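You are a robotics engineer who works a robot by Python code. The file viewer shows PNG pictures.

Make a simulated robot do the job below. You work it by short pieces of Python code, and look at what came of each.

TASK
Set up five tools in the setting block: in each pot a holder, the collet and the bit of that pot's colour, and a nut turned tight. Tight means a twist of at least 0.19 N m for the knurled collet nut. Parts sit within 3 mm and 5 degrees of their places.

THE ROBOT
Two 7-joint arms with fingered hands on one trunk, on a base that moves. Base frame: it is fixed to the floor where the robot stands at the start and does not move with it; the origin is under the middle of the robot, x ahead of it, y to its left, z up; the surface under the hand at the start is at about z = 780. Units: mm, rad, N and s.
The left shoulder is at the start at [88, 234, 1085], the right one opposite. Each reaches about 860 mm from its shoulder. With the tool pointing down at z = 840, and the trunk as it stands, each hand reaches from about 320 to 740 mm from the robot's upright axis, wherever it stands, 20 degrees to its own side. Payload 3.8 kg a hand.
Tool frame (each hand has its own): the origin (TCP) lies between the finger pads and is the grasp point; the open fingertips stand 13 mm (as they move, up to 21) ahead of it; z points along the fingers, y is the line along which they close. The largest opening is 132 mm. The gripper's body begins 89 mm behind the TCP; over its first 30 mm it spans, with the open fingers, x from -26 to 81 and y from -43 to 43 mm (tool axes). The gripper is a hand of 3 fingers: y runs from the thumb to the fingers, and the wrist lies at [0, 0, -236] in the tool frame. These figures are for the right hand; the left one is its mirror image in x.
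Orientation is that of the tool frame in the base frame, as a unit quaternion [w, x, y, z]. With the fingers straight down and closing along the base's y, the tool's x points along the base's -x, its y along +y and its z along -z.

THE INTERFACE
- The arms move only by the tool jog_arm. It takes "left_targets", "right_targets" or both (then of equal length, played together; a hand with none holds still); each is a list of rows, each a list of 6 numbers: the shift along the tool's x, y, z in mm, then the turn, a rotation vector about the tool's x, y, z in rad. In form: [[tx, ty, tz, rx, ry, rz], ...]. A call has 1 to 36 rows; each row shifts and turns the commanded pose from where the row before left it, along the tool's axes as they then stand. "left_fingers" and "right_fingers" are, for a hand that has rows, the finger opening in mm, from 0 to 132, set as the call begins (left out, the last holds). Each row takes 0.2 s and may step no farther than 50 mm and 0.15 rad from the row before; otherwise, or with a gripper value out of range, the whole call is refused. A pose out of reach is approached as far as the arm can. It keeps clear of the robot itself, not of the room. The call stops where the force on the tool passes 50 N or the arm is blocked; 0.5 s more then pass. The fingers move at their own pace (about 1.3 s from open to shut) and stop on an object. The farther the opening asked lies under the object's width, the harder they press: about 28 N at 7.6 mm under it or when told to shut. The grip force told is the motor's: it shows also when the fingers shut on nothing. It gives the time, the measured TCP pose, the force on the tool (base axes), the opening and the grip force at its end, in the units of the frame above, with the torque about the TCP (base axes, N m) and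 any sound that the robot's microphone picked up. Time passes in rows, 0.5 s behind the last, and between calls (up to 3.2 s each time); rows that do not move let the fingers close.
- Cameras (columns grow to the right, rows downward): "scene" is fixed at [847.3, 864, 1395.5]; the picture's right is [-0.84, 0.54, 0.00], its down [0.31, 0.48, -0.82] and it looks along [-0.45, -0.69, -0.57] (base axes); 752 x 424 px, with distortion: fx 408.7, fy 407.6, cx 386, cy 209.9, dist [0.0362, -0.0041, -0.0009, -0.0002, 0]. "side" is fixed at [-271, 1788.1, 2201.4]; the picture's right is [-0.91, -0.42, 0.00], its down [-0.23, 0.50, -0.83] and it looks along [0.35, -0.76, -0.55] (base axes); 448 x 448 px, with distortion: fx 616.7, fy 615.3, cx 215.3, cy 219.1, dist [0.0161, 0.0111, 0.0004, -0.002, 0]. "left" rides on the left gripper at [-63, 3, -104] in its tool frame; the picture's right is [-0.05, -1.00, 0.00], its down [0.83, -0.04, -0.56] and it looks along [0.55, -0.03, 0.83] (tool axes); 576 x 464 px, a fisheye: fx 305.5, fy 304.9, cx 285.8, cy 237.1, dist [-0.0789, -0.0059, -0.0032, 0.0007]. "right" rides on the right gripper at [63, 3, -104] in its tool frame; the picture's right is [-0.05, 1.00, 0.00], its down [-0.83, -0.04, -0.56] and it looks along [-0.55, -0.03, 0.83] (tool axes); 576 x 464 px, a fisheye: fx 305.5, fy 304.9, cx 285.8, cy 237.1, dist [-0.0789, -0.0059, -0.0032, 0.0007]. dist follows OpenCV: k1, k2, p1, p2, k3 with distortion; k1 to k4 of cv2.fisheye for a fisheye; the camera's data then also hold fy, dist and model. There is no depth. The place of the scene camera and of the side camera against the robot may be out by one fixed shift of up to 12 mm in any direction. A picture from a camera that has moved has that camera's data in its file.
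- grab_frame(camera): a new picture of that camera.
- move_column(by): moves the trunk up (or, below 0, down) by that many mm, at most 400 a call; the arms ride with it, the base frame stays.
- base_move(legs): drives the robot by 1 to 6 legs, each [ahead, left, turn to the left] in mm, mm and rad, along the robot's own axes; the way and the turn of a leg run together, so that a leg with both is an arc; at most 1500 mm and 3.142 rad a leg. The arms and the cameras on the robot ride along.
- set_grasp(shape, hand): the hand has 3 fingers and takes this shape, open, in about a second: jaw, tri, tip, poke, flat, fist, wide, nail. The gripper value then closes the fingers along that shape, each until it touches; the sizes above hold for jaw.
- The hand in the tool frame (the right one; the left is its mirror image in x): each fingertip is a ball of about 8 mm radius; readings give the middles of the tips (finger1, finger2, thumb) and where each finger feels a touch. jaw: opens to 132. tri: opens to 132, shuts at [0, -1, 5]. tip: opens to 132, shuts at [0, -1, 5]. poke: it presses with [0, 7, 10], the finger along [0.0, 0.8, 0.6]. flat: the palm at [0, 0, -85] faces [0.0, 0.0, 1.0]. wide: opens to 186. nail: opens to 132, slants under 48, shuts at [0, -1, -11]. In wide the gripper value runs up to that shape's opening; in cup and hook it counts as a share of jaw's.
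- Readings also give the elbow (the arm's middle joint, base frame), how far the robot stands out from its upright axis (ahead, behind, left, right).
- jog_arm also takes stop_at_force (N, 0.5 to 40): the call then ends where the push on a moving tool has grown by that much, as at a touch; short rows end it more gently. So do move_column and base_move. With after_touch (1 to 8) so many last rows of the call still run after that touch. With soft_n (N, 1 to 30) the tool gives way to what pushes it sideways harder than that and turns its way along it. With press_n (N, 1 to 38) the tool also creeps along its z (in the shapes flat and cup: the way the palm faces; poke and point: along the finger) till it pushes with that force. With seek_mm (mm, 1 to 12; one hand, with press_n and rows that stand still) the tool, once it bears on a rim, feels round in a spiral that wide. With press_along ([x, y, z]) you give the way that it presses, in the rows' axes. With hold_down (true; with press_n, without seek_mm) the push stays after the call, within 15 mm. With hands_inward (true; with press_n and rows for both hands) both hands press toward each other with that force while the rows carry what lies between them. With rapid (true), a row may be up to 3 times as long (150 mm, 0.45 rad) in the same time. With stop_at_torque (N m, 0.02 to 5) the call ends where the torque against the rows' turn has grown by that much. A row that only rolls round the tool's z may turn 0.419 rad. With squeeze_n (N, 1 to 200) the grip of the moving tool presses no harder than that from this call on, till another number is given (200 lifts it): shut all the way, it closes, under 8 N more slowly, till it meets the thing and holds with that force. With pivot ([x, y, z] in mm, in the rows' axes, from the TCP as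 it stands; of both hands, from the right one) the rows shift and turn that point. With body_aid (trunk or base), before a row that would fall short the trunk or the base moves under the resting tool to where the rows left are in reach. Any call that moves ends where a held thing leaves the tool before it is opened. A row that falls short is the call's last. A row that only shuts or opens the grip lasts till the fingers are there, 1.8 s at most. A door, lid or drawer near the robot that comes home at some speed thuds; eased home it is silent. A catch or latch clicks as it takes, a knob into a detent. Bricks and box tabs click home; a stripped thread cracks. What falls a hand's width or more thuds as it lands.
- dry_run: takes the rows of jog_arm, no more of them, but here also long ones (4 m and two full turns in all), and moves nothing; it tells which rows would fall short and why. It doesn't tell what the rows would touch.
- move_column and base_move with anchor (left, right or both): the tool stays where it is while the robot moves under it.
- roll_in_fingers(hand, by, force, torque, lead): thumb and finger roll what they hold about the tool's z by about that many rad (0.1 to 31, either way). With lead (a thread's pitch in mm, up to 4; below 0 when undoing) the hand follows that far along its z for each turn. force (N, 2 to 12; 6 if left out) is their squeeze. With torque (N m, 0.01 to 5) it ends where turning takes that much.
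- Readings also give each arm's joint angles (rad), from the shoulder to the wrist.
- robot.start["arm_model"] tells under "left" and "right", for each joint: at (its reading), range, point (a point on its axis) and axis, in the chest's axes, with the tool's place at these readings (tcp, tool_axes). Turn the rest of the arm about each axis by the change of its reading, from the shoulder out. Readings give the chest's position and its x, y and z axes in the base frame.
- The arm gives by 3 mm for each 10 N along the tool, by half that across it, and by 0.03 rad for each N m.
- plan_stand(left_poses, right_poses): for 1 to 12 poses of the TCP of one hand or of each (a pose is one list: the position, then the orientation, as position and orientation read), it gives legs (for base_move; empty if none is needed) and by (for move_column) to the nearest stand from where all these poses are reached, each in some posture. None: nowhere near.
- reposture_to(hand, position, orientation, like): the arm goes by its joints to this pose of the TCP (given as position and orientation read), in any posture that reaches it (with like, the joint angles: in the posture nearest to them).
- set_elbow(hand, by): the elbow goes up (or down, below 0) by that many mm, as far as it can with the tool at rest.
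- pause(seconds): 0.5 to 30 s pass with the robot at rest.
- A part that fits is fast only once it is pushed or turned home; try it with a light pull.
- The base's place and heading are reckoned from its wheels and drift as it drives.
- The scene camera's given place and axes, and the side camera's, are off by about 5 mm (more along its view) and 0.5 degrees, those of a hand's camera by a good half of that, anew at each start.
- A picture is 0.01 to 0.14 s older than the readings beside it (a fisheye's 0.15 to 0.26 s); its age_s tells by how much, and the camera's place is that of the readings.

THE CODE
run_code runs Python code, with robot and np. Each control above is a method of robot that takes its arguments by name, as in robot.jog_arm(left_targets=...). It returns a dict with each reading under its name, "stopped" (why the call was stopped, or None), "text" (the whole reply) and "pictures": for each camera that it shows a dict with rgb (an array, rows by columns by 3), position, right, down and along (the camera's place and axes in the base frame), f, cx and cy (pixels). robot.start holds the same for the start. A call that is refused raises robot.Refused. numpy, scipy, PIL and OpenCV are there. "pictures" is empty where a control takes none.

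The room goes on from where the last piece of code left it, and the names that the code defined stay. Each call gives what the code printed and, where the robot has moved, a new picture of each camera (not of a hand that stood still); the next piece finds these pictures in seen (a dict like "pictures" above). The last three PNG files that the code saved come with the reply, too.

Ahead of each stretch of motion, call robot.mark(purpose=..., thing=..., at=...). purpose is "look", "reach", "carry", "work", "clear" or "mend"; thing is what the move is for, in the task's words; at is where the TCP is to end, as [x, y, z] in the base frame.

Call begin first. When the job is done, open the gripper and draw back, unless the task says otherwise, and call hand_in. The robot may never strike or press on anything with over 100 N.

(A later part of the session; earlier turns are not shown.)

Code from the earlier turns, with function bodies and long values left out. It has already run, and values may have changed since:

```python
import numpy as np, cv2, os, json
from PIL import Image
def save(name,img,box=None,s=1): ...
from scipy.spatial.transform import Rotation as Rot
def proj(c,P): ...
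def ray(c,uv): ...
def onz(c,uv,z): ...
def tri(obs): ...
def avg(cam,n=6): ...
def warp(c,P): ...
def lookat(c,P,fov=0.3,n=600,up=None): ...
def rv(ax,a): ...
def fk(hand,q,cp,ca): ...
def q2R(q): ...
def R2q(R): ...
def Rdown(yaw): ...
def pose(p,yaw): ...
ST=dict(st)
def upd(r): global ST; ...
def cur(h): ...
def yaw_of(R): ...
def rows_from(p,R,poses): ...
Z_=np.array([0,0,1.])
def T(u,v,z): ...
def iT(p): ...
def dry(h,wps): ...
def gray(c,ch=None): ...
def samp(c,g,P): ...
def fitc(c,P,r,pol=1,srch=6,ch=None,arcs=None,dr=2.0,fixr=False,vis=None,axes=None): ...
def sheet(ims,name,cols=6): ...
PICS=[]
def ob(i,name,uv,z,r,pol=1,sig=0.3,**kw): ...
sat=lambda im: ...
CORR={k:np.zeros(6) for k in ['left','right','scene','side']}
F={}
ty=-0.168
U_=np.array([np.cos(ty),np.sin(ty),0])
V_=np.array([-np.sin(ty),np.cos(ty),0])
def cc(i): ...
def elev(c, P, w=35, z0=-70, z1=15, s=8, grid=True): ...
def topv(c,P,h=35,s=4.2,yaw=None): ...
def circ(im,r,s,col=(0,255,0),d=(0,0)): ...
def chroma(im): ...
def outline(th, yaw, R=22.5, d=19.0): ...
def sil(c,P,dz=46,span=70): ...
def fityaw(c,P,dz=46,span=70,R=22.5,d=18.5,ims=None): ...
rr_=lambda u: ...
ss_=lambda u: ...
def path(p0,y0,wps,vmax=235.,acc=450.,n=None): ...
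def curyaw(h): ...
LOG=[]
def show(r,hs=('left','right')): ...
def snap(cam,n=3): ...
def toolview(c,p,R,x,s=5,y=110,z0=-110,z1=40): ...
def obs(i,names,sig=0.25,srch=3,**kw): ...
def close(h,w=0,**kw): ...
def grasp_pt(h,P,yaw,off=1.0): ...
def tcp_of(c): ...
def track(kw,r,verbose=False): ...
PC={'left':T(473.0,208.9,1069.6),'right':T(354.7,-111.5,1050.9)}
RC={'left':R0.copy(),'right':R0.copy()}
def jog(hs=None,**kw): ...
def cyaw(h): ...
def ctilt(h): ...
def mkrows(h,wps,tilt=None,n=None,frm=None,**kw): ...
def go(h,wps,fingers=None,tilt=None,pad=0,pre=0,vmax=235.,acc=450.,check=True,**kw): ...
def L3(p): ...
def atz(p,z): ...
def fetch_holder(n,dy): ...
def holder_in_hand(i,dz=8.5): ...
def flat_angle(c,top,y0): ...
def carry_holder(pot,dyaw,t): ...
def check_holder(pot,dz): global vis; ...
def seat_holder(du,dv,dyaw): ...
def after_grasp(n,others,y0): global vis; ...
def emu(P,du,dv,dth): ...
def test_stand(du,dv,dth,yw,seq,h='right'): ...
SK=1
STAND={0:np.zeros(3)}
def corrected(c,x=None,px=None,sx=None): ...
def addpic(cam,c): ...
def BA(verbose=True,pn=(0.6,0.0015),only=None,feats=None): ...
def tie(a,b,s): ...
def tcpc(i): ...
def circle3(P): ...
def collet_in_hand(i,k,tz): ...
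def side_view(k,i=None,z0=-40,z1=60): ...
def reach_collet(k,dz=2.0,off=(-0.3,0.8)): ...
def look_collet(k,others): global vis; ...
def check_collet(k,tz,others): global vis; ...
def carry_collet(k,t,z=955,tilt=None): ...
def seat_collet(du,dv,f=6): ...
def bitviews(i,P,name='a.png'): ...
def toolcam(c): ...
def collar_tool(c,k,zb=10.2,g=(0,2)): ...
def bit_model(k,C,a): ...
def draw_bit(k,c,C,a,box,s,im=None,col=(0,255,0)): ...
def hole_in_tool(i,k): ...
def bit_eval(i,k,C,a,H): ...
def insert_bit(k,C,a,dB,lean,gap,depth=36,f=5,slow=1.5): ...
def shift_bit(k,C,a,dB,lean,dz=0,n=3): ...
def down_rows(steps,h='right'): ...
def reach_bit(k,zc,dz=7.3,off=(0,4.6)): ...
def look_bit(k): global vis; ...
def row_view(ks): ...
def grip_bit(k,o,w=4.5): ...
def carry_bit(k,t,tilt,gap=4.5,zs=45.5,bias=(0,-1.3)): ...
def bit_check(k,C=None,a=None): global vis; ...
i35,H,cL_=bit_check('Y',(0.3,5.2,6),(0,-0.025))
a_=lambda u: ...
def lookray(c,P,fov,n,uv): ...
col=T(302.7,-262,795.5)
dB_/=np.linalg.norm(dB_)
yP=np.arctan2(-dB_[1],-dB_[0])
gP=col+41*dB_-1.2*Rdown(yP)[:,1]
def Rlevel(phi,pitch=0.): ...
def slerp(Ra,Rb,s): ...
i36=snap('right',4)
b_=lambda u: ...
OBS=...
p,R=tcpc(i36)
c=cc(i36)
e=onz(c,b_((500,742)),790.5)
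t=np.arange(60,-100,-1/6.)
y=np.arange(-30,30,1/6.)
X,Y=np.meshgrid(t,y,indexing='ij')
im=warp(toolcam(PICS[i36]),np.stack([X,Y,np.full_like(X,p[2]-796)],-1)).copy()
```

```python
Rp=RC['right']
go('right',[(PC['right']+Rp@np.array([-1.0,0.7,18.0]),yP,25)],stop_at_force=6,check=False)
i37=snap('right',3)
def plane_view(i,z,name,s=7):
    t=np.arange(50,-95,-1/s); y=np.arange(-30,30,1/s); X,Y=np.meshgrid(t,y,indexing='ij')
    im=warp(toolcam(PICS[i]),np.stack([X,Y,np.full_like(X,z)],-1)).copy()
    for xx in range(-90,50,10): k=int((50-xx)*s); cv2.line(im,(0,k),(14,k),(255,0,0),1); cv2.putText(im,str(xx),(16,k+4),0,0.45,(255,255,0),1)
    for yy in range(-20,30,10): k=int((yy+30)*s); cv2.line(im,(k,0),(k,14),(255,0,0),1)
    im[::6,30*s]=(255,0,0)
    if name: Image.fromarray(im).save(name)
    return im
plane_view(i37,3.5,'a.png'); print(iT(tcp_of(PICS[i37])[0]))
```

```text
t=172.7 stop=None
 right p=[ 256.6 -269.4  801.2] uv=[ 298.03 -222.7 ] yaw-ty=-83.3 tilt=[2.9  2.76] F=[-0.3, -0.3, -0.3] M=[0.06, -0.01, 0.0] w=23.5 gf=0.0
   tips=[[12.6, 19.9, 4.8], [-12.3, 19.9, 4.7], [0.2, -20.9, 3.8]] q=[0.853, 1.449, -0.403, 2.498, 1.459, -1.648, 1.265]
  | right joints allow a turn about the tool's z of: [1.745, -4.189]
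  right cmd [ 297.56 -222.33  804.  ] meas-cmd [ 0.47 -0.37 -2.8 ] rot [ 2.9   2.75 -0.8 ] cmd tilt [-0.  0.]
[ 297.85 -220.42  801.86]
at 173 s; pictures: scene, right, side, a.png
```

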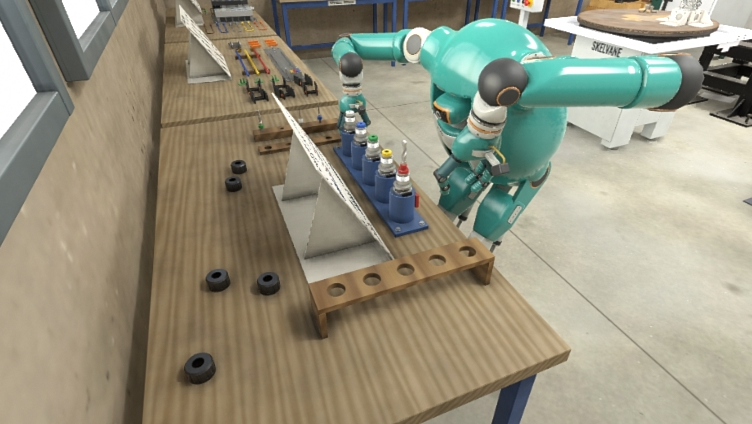

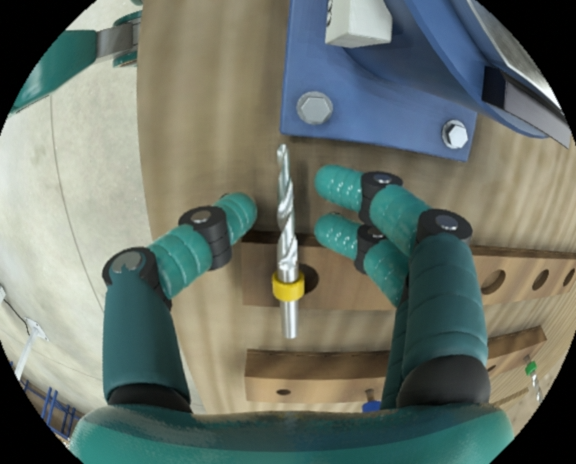

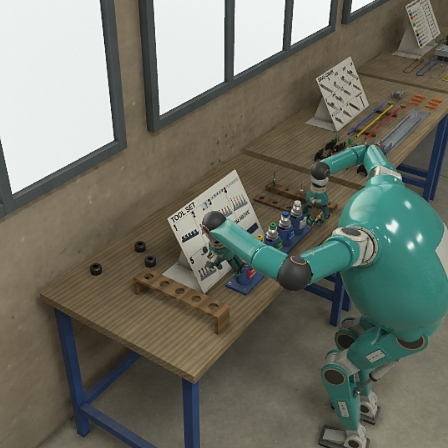

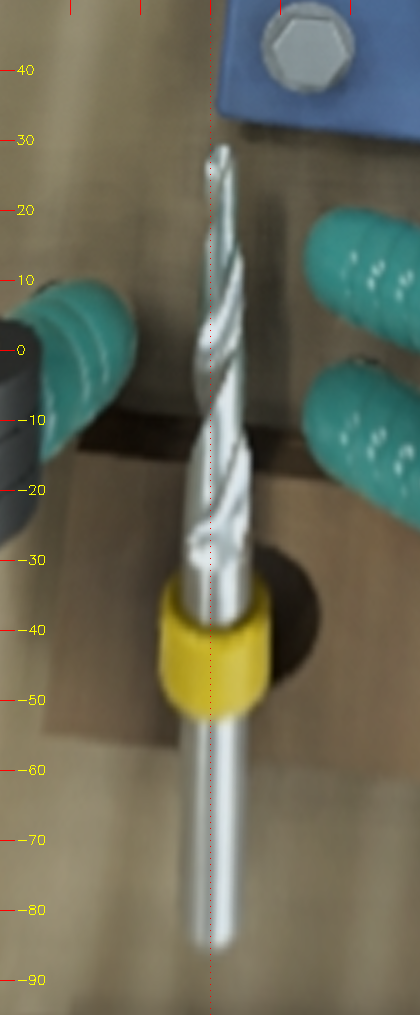

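```python
r=jog(right_targets=[[0.]*6]*4,right_fingers=2.5,squeeze_n=14)
ia=snap('right',2)
if all(isinstance(a,list) for a in ST.get('right_touch',[0])):
    go('right',[(PC['right']+[0,0,15],yP,30)],pad=3,check=False)
ib=snap('right',2)
Image.fromarray(np.hstack([plane_view(i,3.5,None) for i in (ia,ib)])).save('a.png')
```

```text
t=174.7 stop=None
 right p=[ 256.5 -269.3  801.2] uv=[ 297.92 -222.62] yaw-ty=-83.3 tilt=[2.9  2.76] F=[0.4, 0.0, 0.1] M=[0.04, 0.01, 0.03] w=2.5 gf=14.2
   tips=[[12.2, 8.4, 4.9], [-11.9, 8.5, 5.1], [-0.3, -9.7, 3.8]] q=[0.853, 1.449, -0.401, 2.498, 1.459, -1.648, 1.265]
  | left_mean force: [0.15, -0.09, 0.07]
  | right_mean force: [0.0, 0.15, 0.06]
  | right_touch: [[10.8, 3.2, 5.0], [-11.7, 4.0, 4.9], [0.4, -4.3, 5.2]]
  | right joints allow a turn about the tool's z of: [1.745, -4.189]
  right cmd [ 297.56 -222.33  804.  ] meas-cmd [ 0.36 -0.29 -2.8 ] rot [ 2.9   2.75 -0.8 ] cmd tilt [-0.  0.]
t=176.0 stop=None
 right p=[ 258.3 -269.6  817.4] uv=[ 299.74 -222.61] yaw-ty=-83.3 tilt=[2.9  2.76] F=[0.6, -0.6, -1.1] M=[0.03, -0.01, -0.01] w=2.5 gf=14.0
   tips=[[12.2, 8.4, 4.9], [-11.9, 8.5, 5.1], [-0.3, -9.7, 3.8]] q=[0.881, 1.466, -0.372, 2.503, 1.517, -1.663, 1.272]
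  | left_mean force: [-0.02, -0.35, -0.32]
  | right_mean force: [0.32, 0.16, -0.68]
  | right_touch: [[10.8, 2.4, 3.3], [-11.1, 3.9, 4.9], [0.2, -3.5, 4.5]]
  | right joints allow a turn about the tool's z of: [1.745, -4.189]
  right cmd [ 297.56 -222.33  819.  ] meas-cmd [ 2.18 -0.29 -1.6 ] rot [ 2.9   2.75 -0.8 ] cmd tilt [0. 0.]
at 176 s; pictures: scene, right, side, a.png
```

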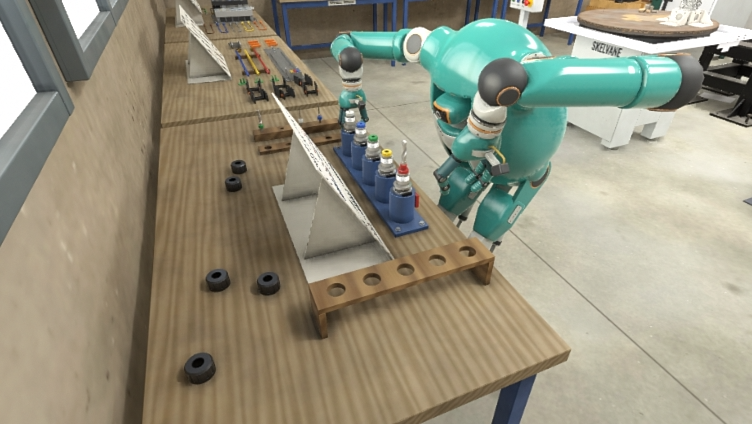

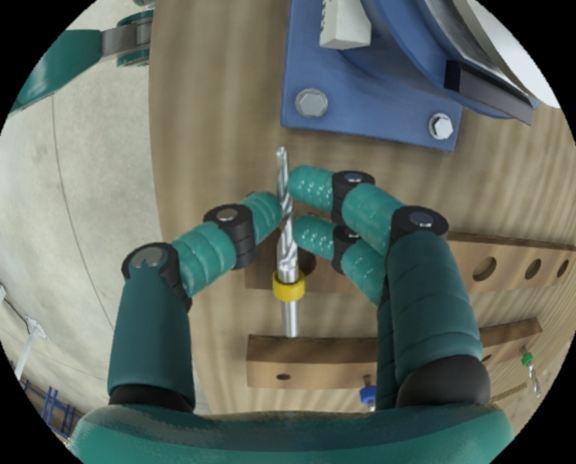

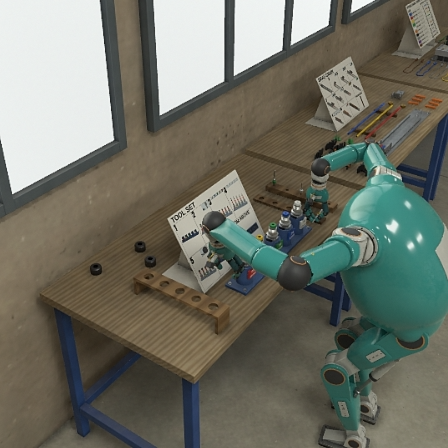

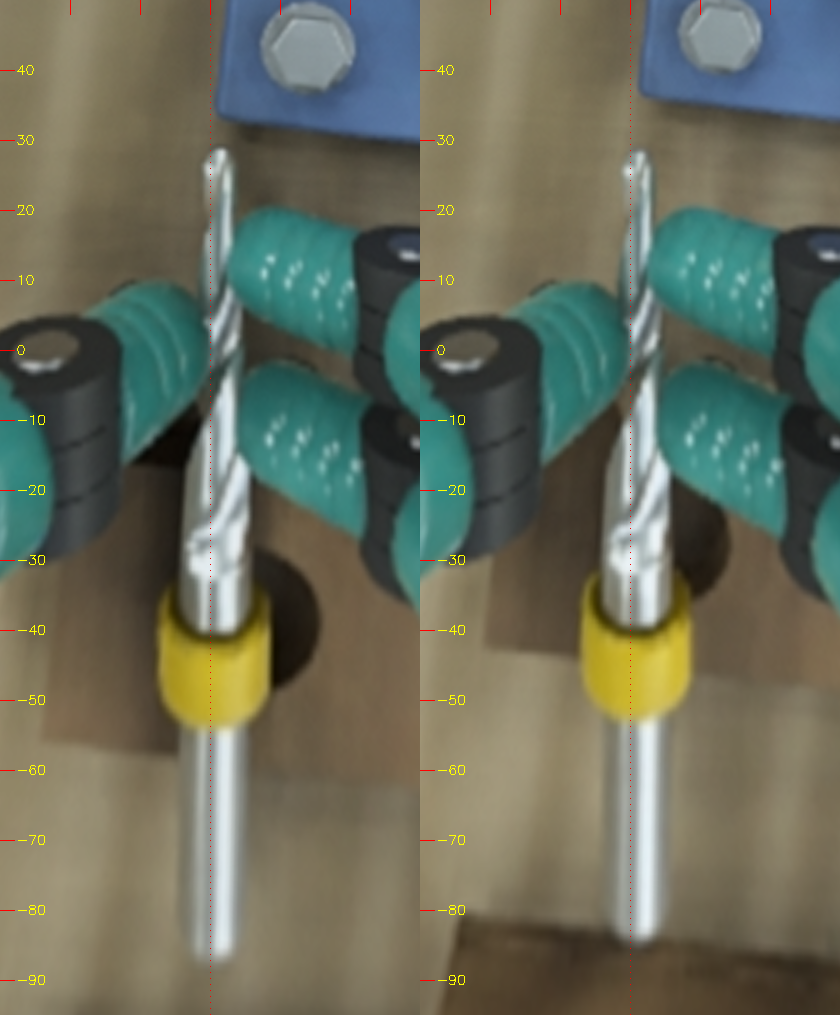

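```python
Rl=Rlevel(np.radians(78)); Rp=RC['right'].copy(); ANG=Rot.from_matrix(Rp.T@Rl).magnitude(); print(ANG)
def rows6(wps,s0,**kw):
    pl=path(PC['right'],s0*ANG,[(w[0],w[1]*ANG)+tuple(w[2:]) for w in wps],**kw)
    return rows_from(PC['right'],RC['right'],[(pp,slerp(Rp,Rl,yy/ANG)) for pp,yy in pl])
tgtY=atz(F['kY']-Rl@np.array([0,1.2,5.0]),1040)
w1=[(T(305,-226,862),0,70,12),(T(335,-215,965),0.12,140,40),(T(352,-70,1035),0.6,150)]
w2=[(T(342,90,1048),1.0,150,40),(tgtY,1.0,90)]
print(robot.dry_run(right_targets=rows6([w1[0],w1[1],w1[2]+(30,)]+w2,0))['text'].split('\n')[0])
robot.mark(purpose='mend',thing='carry the yellow bit upright to the yellow collet',at=L3(atz(tgtY,975)))
rows=rows6(w1,0,acc=300); t=robot.dry_run(right_targets=rows)['text']; assert t.startswith('every'),t
r=jog(right_targets=rows); print('elbow',iT(np.array(r['right_elbow'])))
ic=snap('right',2); Image.fromarray(np.hstack([plane_view(i,3.5,None) for i in (ib,ic)])).save('a.png')
```

```text
1.5970906935467506
every row is in reach
t=177.9 stop=stopped in row 8 (right hand): the held thing left the tool; the commanded pose is now the measured one
 right p=[ 281.3 -270.7  926.1] uv=[ 322.6  -219.85] yaw-ty=-84.8 tilt=[-19.57 115.44] F=[1.4, 0.6, 0.3] M=[0.03, -0.01, 0.04] w=0.0 gf=13.7
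   tips=[[12.5, 3.5, 3.5], [-11.9, 3.2, 3.2], [0.2, -2.7, 1.0]] q=[0.99, 1.614, -0.12, 2.372, 1.892, -1.676, 1.185]
  | right joints allow a turn about the tool's z of: [1.745, -4.189]
  | heard: thud
  | stopped in row 8 (right hand): the held thing left the tool; the commanded pose is now the measured one
  right cmd [ 325.31 -227.94  930.94] meas-cmd [-2.7   8.09 -4.84] rot [  7.6  -63.3   -3.36] cmd tilt [-26.69 178.82]
elbow [ 211.67 -516.68 1090.5 ]
at 178 s; pictures: scene, right, side, a.png
```

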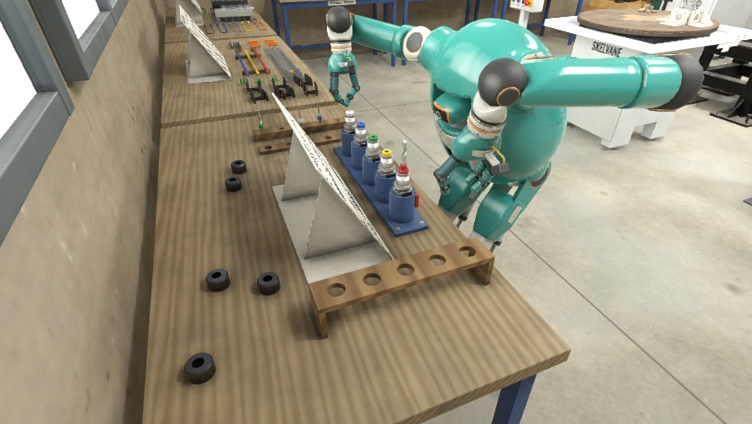

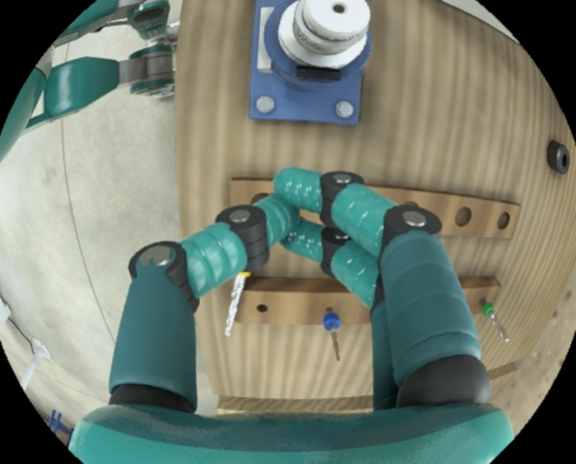

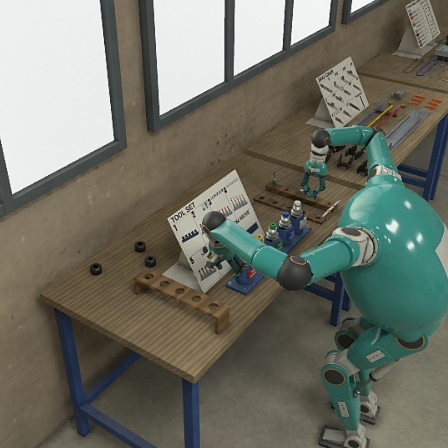

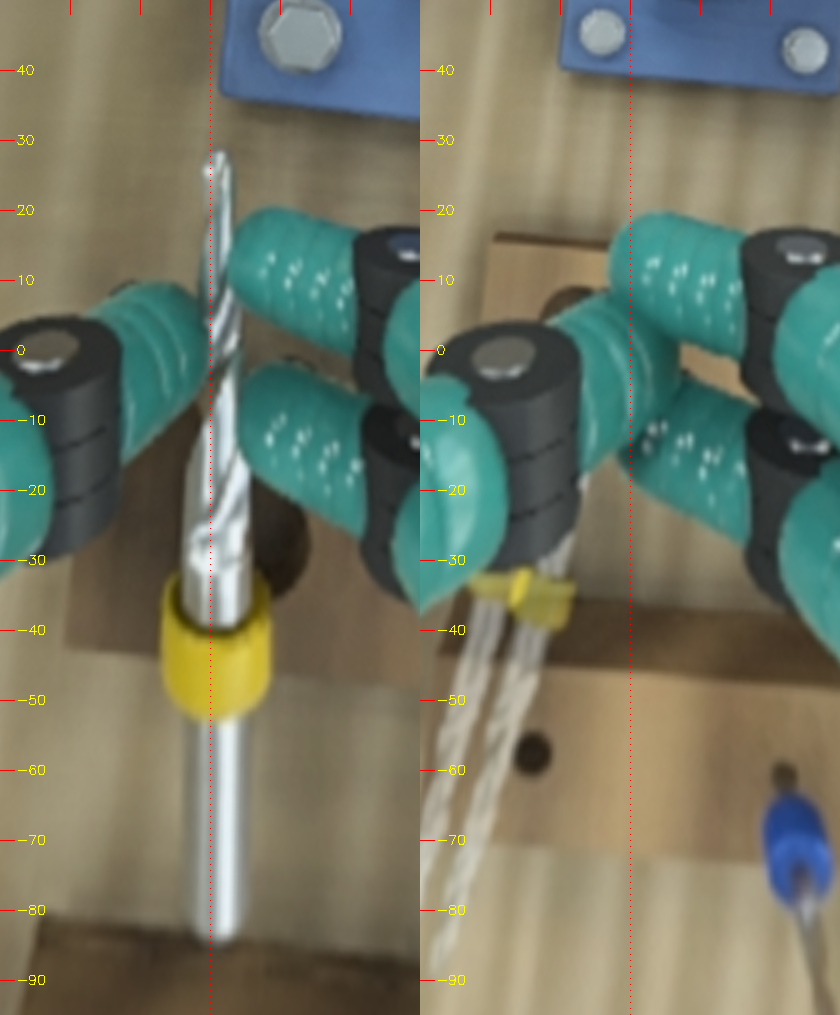

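```python
f1=robot.grab_frame(camera='right')['pictures']['right']; f2=robot.grab_frame(camera='right')['pictures']['right']
save('a.png',np.hstack([f1['rgb'],f2['rgb']]),None,1.3)
d=robot.grab_frame(camera='side')['pictures']['side']; save('b.png',d['rgb'],(270,150,390,260),8)
for kw,r in LOG[-1:]: print(np.array(kw['right_targets']).round(3)); print(r['text'])
```

```text
[[ -0.71   1.09  -6.76   0.     0.     0.  ]
 [ -1.42   2.2  -13.57   0.     0.     0.  ]
 [ -1.42   2.26 -13.79  -0.     0.     0.  ]
 [ -0.13   4.87 -20.32  -0.     0.02   0.  ]
 [  2.49   8.06 -26.39  -0.01   0.05   0.01]
 [  3.82   8.26 -26.21  -0.01   0.05   0.01]
 [  8.24   8.5  -25.06  -0.01   0.06   0.01]
 [ 15.17   6.58 -15.64  -0.01   0.08   0.01]
 [ 17.94   3.76  -4.64  -0.01   0.09   0.01]
 [ 18.33   3.18  -1.81  -0.01   0.09   0.01]
 [ 18.45   2.93  -0.19  -0.01   0.09   0.01]
 [ 18.44   2.66   1.45  -0.01   0.09   0.01]
 [ 18.28   2.37   3.06  -0.01   0.09   0.01]
 [ 17.98   2.06   4.66  -0.01   0.09   0.01]
 [ 16.87   1.66   5.98  -0.01   0.08   0.01]
 [ 10.66   0.88   4.82  -0.01   0.05   0.01]
 [  3.83   0.27   1.99  -0.     0.02   0.  ]]
time_s: 177.9
left_position: [360.6, 364.0, 967.3]
left_orientation: [-0.123, -0.639, 0.752, -0.106]
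left_contact_force: [0.9, -0.4, 0.3]
left_moment: [0.01, -0.03, -0.01]
left_grip_width: 46.2
left_finger_force: 0.1
left_shape: jaw
left_fingertips: [[-11.6, 30.6, 4.5], [11.8, 30.9, 4.9], [0.1, -31.6, 3.7]]
left_joint angles: [2.075, 1.862, -1.461, 1.836, -0.967, 1.525, 0.272]
left_elbow: [93.2, 537.1, 1170.0]
right_position: [281.3, -270.7, 926.1]
right_orientation: [-0.032, 0.733, 0.678, 0.049]
right_contact_force: [1.4, 0.6, 0.3]
right_moment: [0.03, -0.01, 0.04]
right_grip_width: 0.0
right_finger_force: 13.7
right_shape: tip
right_fingertips: [[12.5, 3.5, 3.5], [-11.9, 3.2, 3.2], [0.2, -2.7, 1.0]]
right_joint angles: [0.99, 1.614, -0.12, 2.372, 1.892, -1.676, 1.185]
right_elbow: [122.3, -544.8, 1090.5]
right joints allow a turn about the tool's z of: [1.745, -4.189]
trunk travel left (down, up): [-373.0, 108.0]
robot x, y, heading: [-70.8, -2.8, 0.005]
stands out: [505.0, 280.0, 608.0, 611.0]
chest position: [-28.1, 0.5, 1073.5]
chest axes: [[0.8915, 0.0022, -0.4531], [-0.0025, 1.0, 0.0], [0.4531, 0.0011, 0.8915]]
heard: thud
stopped in row 8 (right hand): the held thing left the tool; the commanded pose is now the measured one
at 178 s; pictures: a.png, b.png
```

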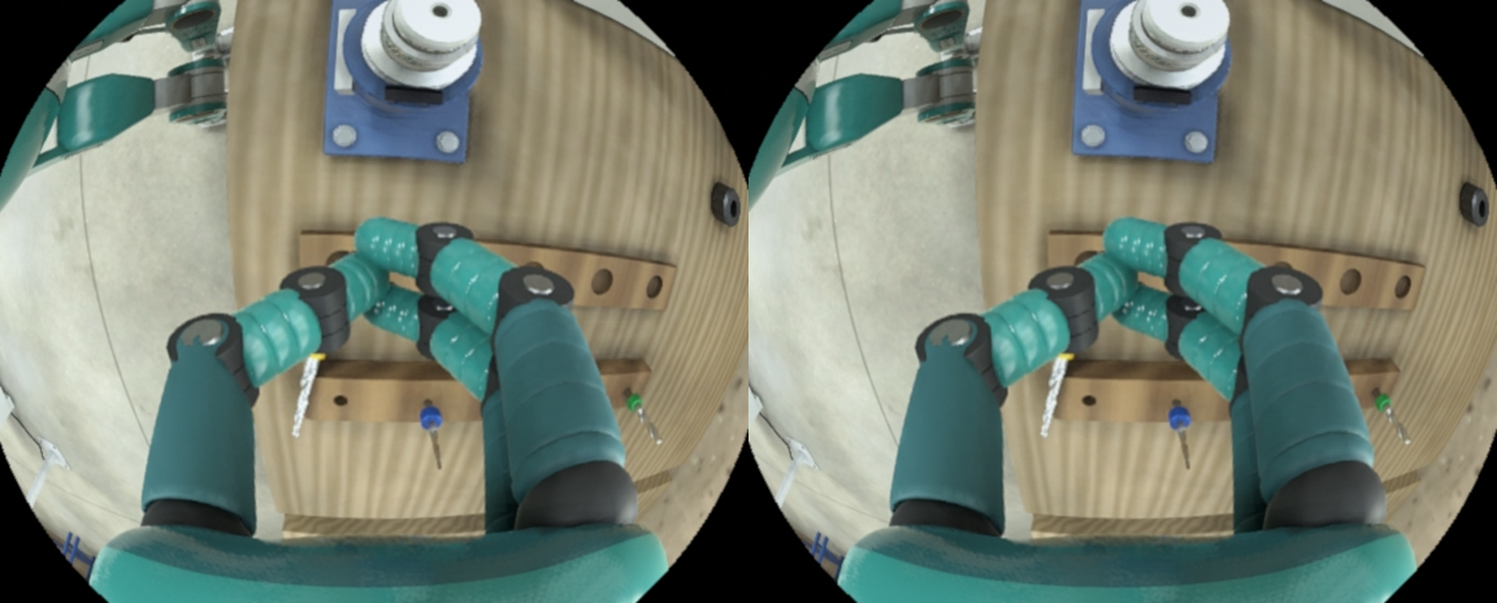

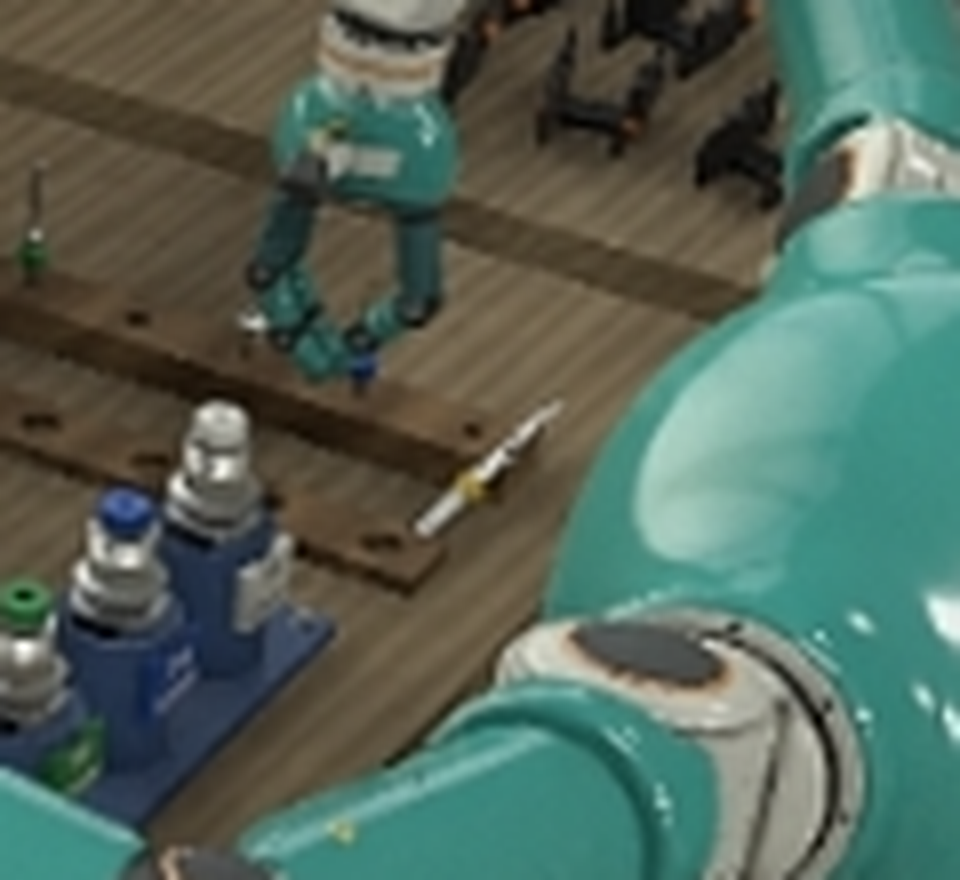

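```python
PC['right']=cur('right')[0].copy(); RC['right']=cur('right')[1].copy()
i38=snap('right',4); iD4=addpic('side',avg('side',10)); iS4=addpic('scene',avg('scene',6))
print(iT(tcp_of(PICS[i38])[0]),iT(PC['right']))
save('a.png',PICS[i38]['rgb'],(205,255,315,345),11)
save('b.png',PICS[iD4]['rgb'],(310,190,350,230),26)
save('c.png',PICS[iS4]['rgb'],(310,100,370,145),20)
```

```text
[ 321.59 -218.64  925.43] [ 322.6  -219.85  926.1 ]
at 178 s; pictures: a.png, b.png, c.png
```

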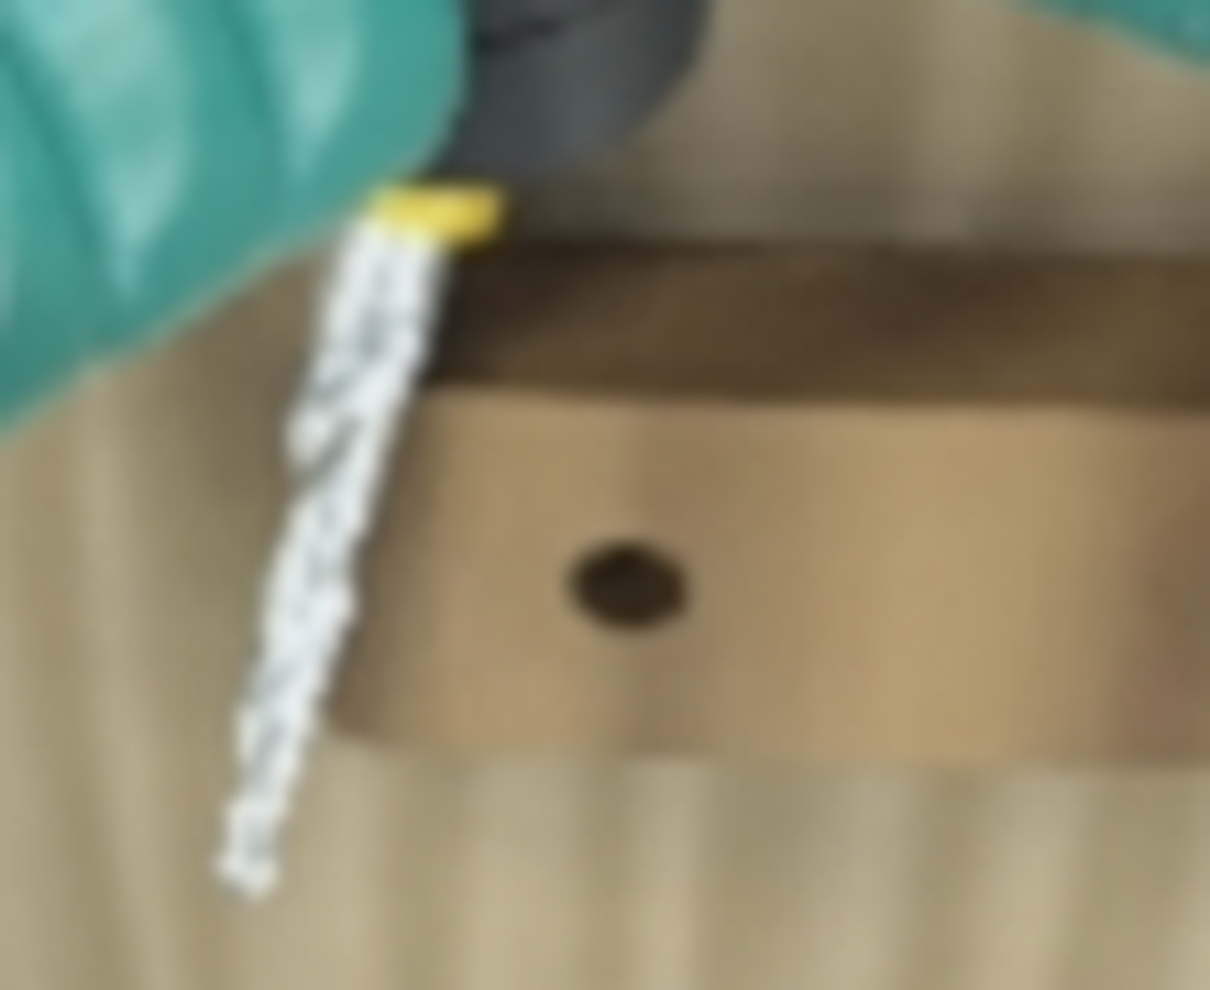

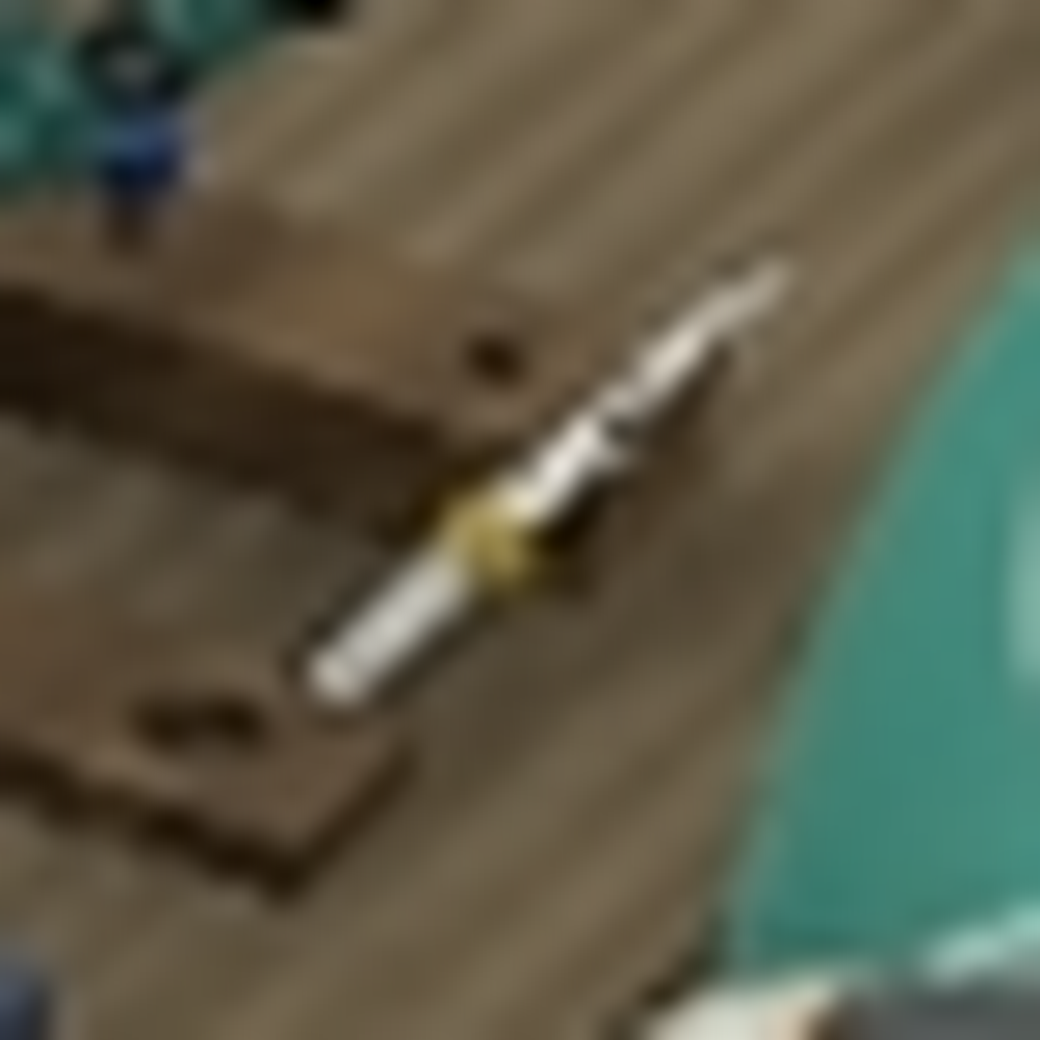

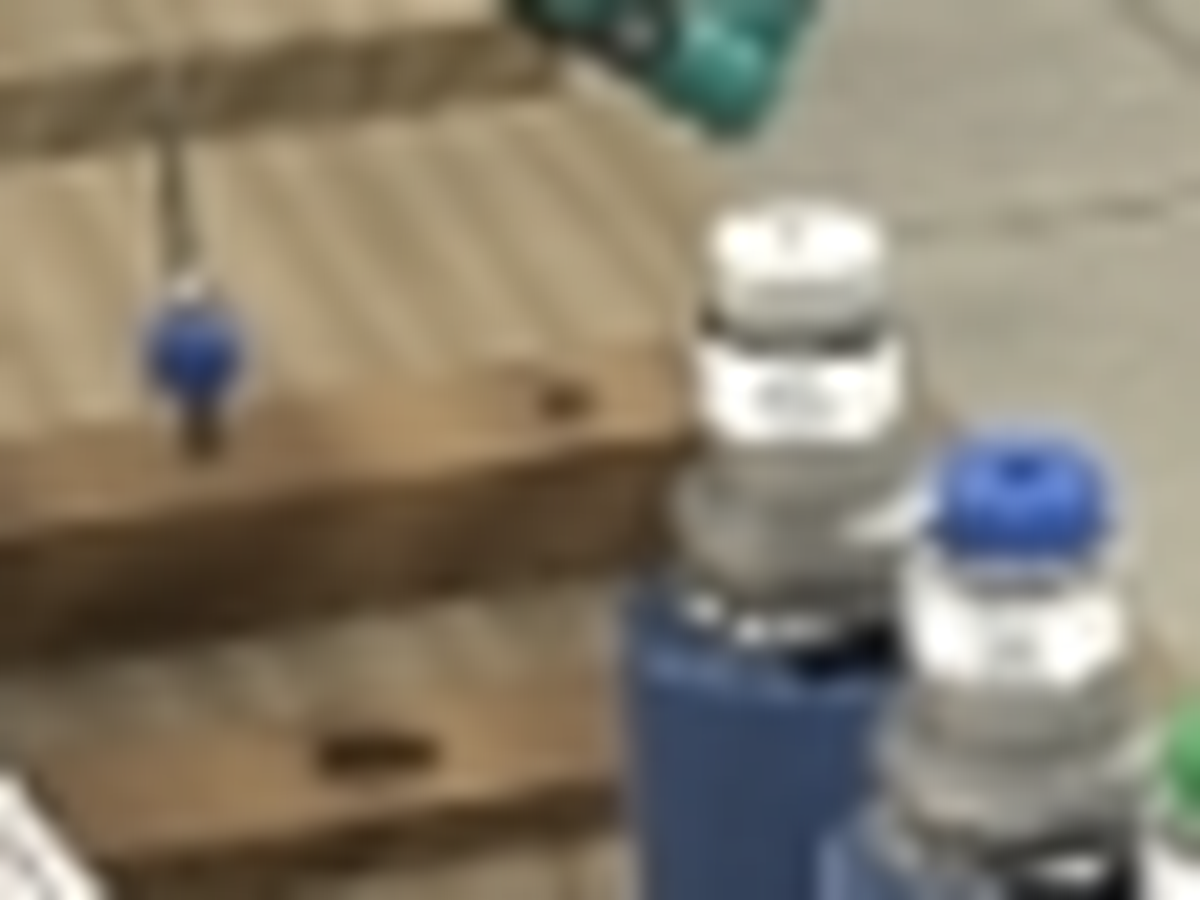

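```python
import inspect
i40=snap('right',4); iD5=snap('side',8); iS5=snap('scene',4)
save('a.png',PICS[i40]['rgb'],None,2)
save('b.png',PICS[iD5]['rgb'],None,2)
save('c.png',PICS[iS5]['rgb'],None,1.5)
print(SK,STAND,CORR)
```

```text
1 {0: array([-1.58,  0.55,  0.  ])} {'left': array([ 2.82, -0.4 ,  2.39, -0.  , -0.  ,  0.01]), 'right': array([ 0.48,  2.72, -2.39, -0.  ,  0.  , -0.01]), 'scene': array([-8.07, 12.03, -1.61, -0.  ,  0.  , -0.01]), 'side': array([-4.26, -0.73, -4.11, -0.  , -0.  ,  0.  ])}
at 178 s; pictures: a.png, b.png, c.png
```

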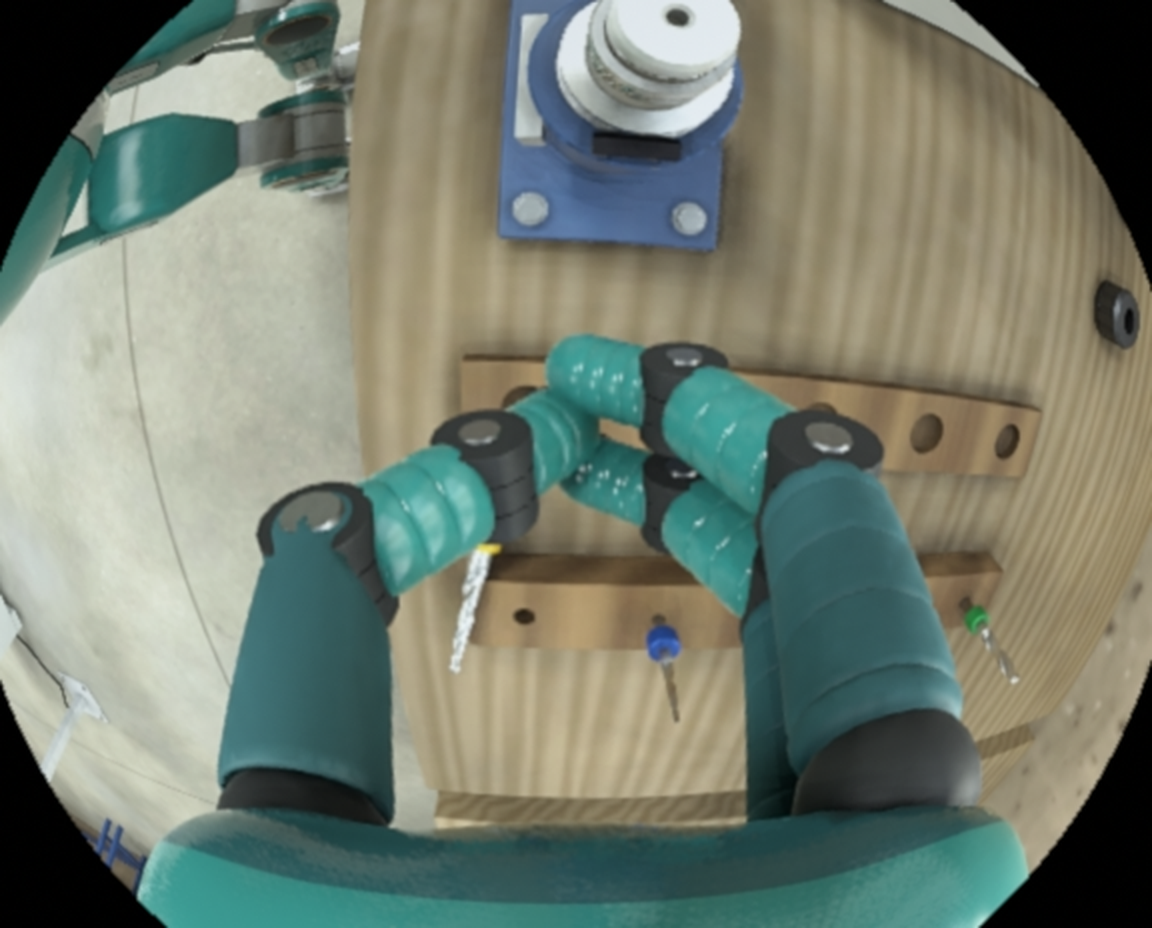

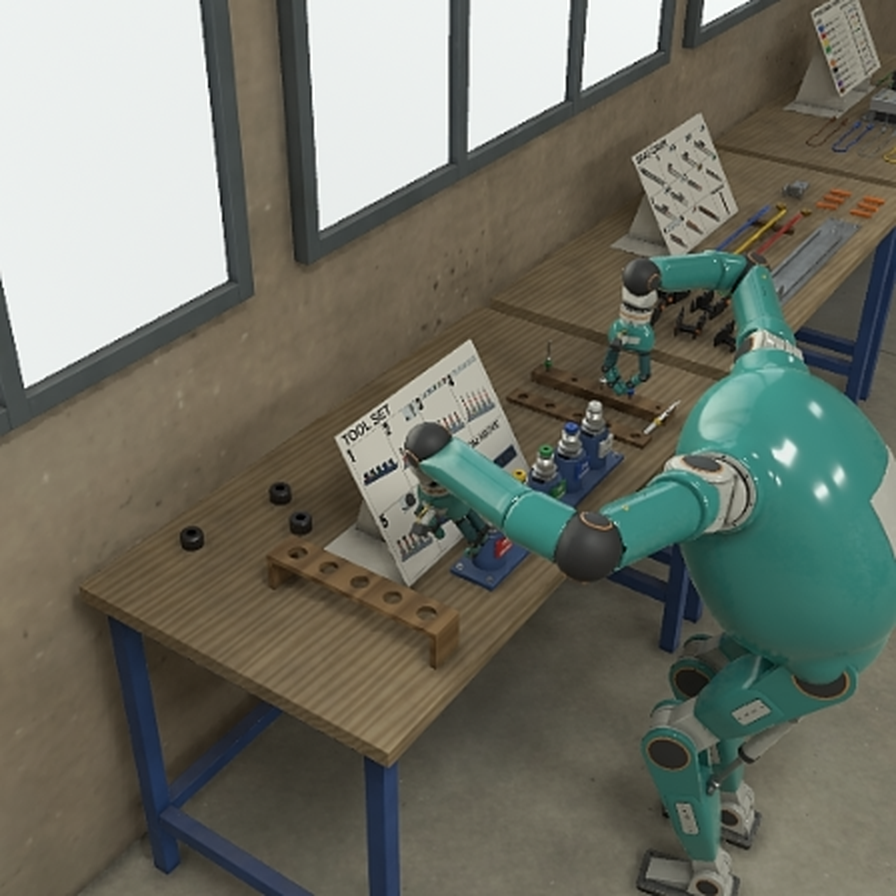

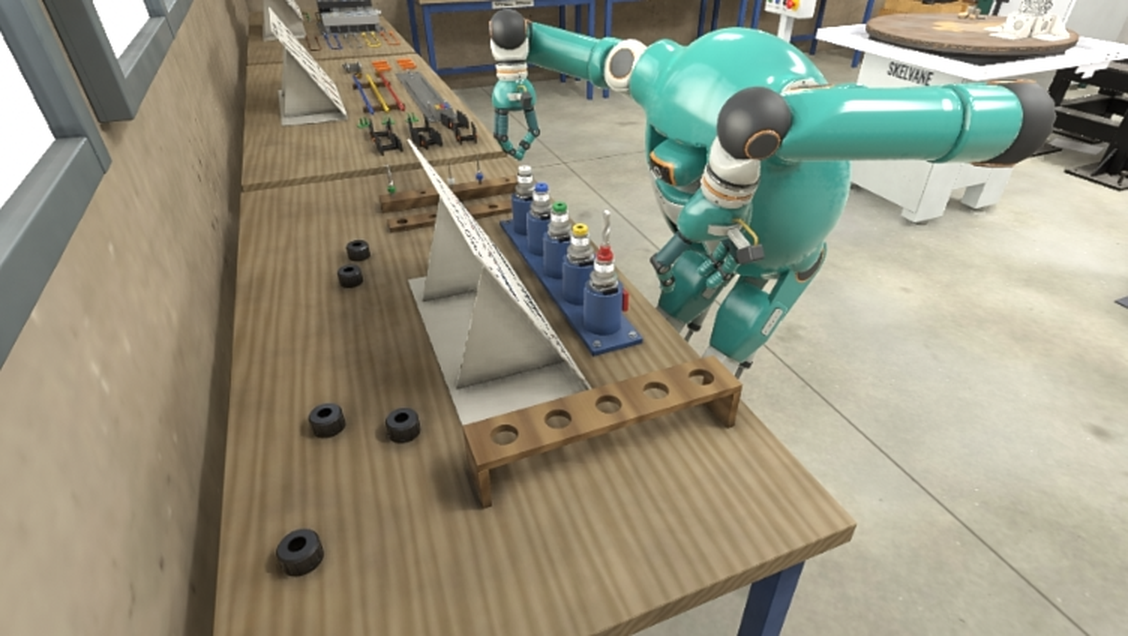

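```python
cR=cc(i38); cD=cc(iD4)
pr=lambda x,y:(205+(x+0.5)/11-0.5,255+(y+0.5)/11-0.5)
pd=lambda x,y:(310+(x+0.5)/26-0.5,190+(y+0.5)/26-0.5)
for n,a,b in [('tip',(252,893),(785,265)),('collar',(410,235),(490,545)),('hole',(628,587),(492,355))]:
    p,e=tri([(cR,pr(*a)),(cD,pd(*b))]); print(n,iT(p),e)
print('shank end on bench',[iT(onz(cD,pd(332,682),z)) for z in (786,790,795)])
print('r0',iT(F['r0']),iT(onz(cD,pd(200,722),790.5)))
print('hole', iT(onz(cR,pr(628,587),805)), iT(onz(cD,pd(492,355),805)), iT(F['bY']))
save('a.png',PICS[i40]['rgb'],(205,240,305,345),9)
save('b.png',PICS[iD5]['rgb'],(310,190,350,230),24)
```

```text
tip [ 271.8  -400.91  818.72] [array([-0.1,  0.3]), array([-0. ,  0.1])]
collar [ 288.73 -338.24  792.85] [array([ 1.5, -1.7]), array([ 0.5, -0.3])]
hole [ 307.49 -370.46  804.73] [array([ 0.2, -0.2]), array([ 0.1, -0. ])]
shank end on bench [array([ 296.34, -294.02,  786.  ]), array([ 293.9 , -288.34,  790.  ]), array([ 290.84, -281.23,  795.  ])]
r0 [ 306.33 -265.76  790.56] [ 305.62 -265.16  790.5 ]
hole [ 307.35 -370.51  805.  ] [ 307.38 -369.68  805.  ] [ 306.7 -372.1  823. ]
at 178 s; pictures: a.png, b.png
```

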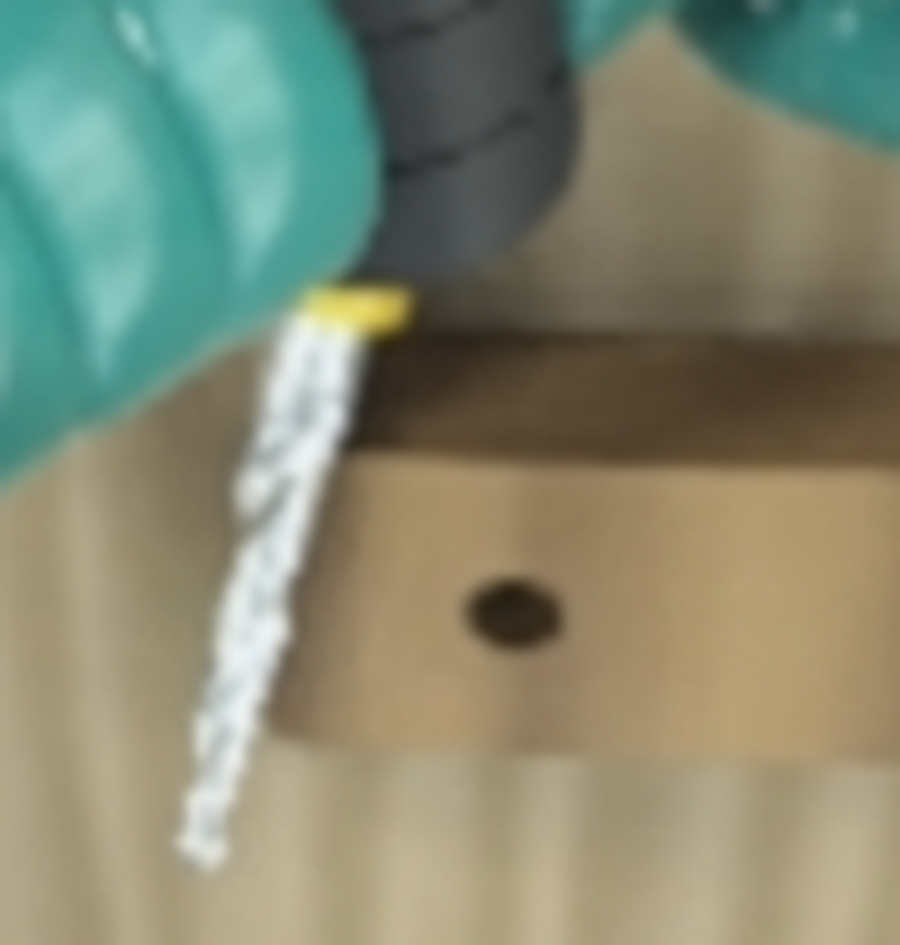

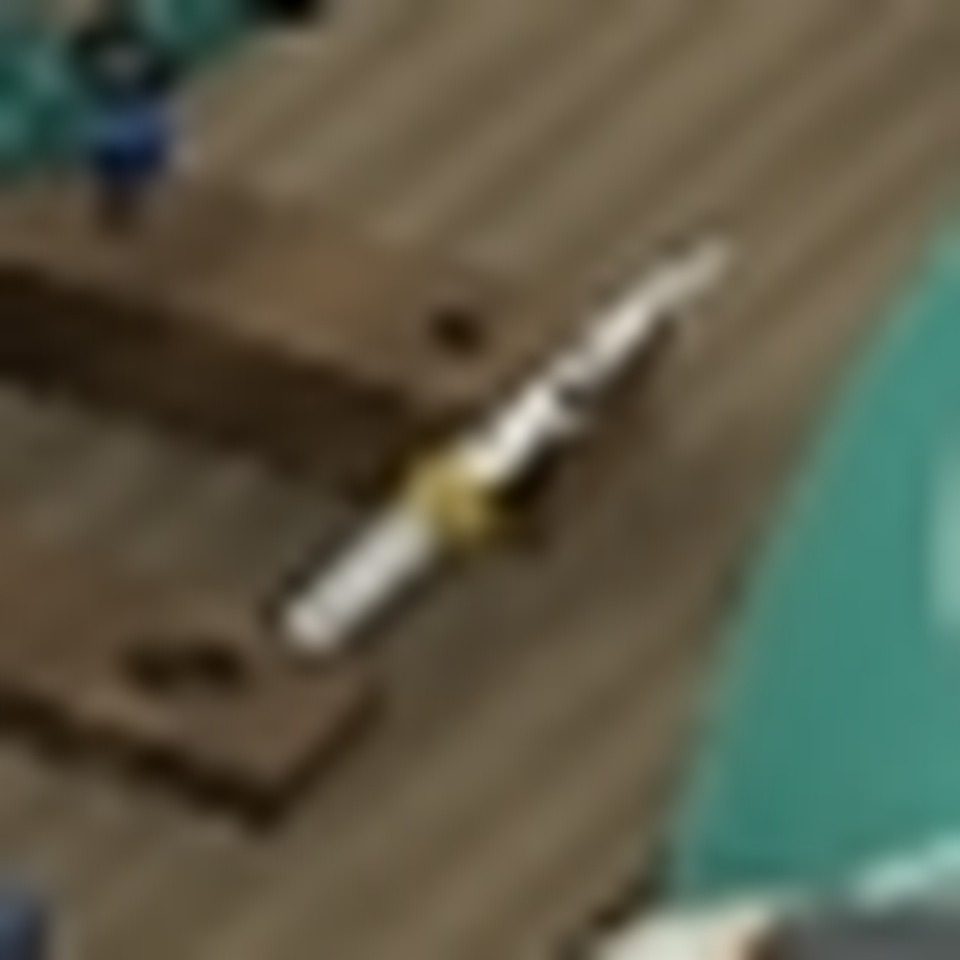

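```python
c=cc(i40)
def topg(c,P,h=60,s=7):
    im=topv(c,P,h,s); u0,v0,_=iT(P)
    for u in range(int(u0-h)//10*10,int(u0+h)+1,10):
        k=int((u0+h-u)*s); cv2.line(im,(0,k),(12,k),(255,0,0),1); cv2.putText(im,str(u),(14,k+4),0,0.4,(255,255,0),1)
    for v in range(int(v0-h)//10*10,int(v0+h)+1,10):
        k=int((v0+h-v)*s); cv2.line(im,(k,0),(k,12),(255,0,0),1)
        if v%20==0: cv2.putText(im,str(v),(k-18,26),0,0.4,(255,255,0),1)
    return im
sheet([topg(c,T(290,-350,805),70,6),topg(cc(iD5),T(290,-350,805),70,6)],'a.png',2)
print(iT(c['position']))
print([ (j,PICS[j]['cam'],iT(np.array(PICS[j]['position'])).round()) for j in range(len(PICS))][-22:])
```

```text
[ 319.43 -170.27 1039.27]
[(38, 'right', array([ 449., -370.,  932.])), (39, 'right', array([ 449., -369.,  932.])), (40, 'right', array([ 275.,  245., 1086.])), (41, 'right', array([ 273.,  241., 1075.])), (42, 'right', array([ 271.,  242., 1073.])), (43, 'right', array([ 270.,  241., 1043.])), (44, 'right', array([ 245., -372.,  933.])), (45, 'right', array([ 243., -372.,  932.])), (46, 'right', array([ 258., -292., 1061.])), (47, 'scene', array([ 691.,  994., 1396.])), (48, 'side', array([-566., 1718., 2201.])), (49, 'right', array([ 293., -159.,  924.])), (50, 'right', array([ 295., -158.,  906.])), (51, 'right', array([ 295., -158.,  906.])), (52, 'right', array([ 295., -160.,  921.])), (53, 'right', array([ 319., -169., 1036.])), (54, 'right', array([ 319., -169., 1036.])), (55, 'side', array([-566., 1718., 2201.])), (56, 'scene', array([ 691.,  994., 1396.])), (57, 'right', array([ 319., -169., 1036.])), (58, 'side', array([-566., 1718., 2201.])), (59, 'scene', array([ 691.,  994., 1396.]))]
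at 178 s; pictures: a.png
```

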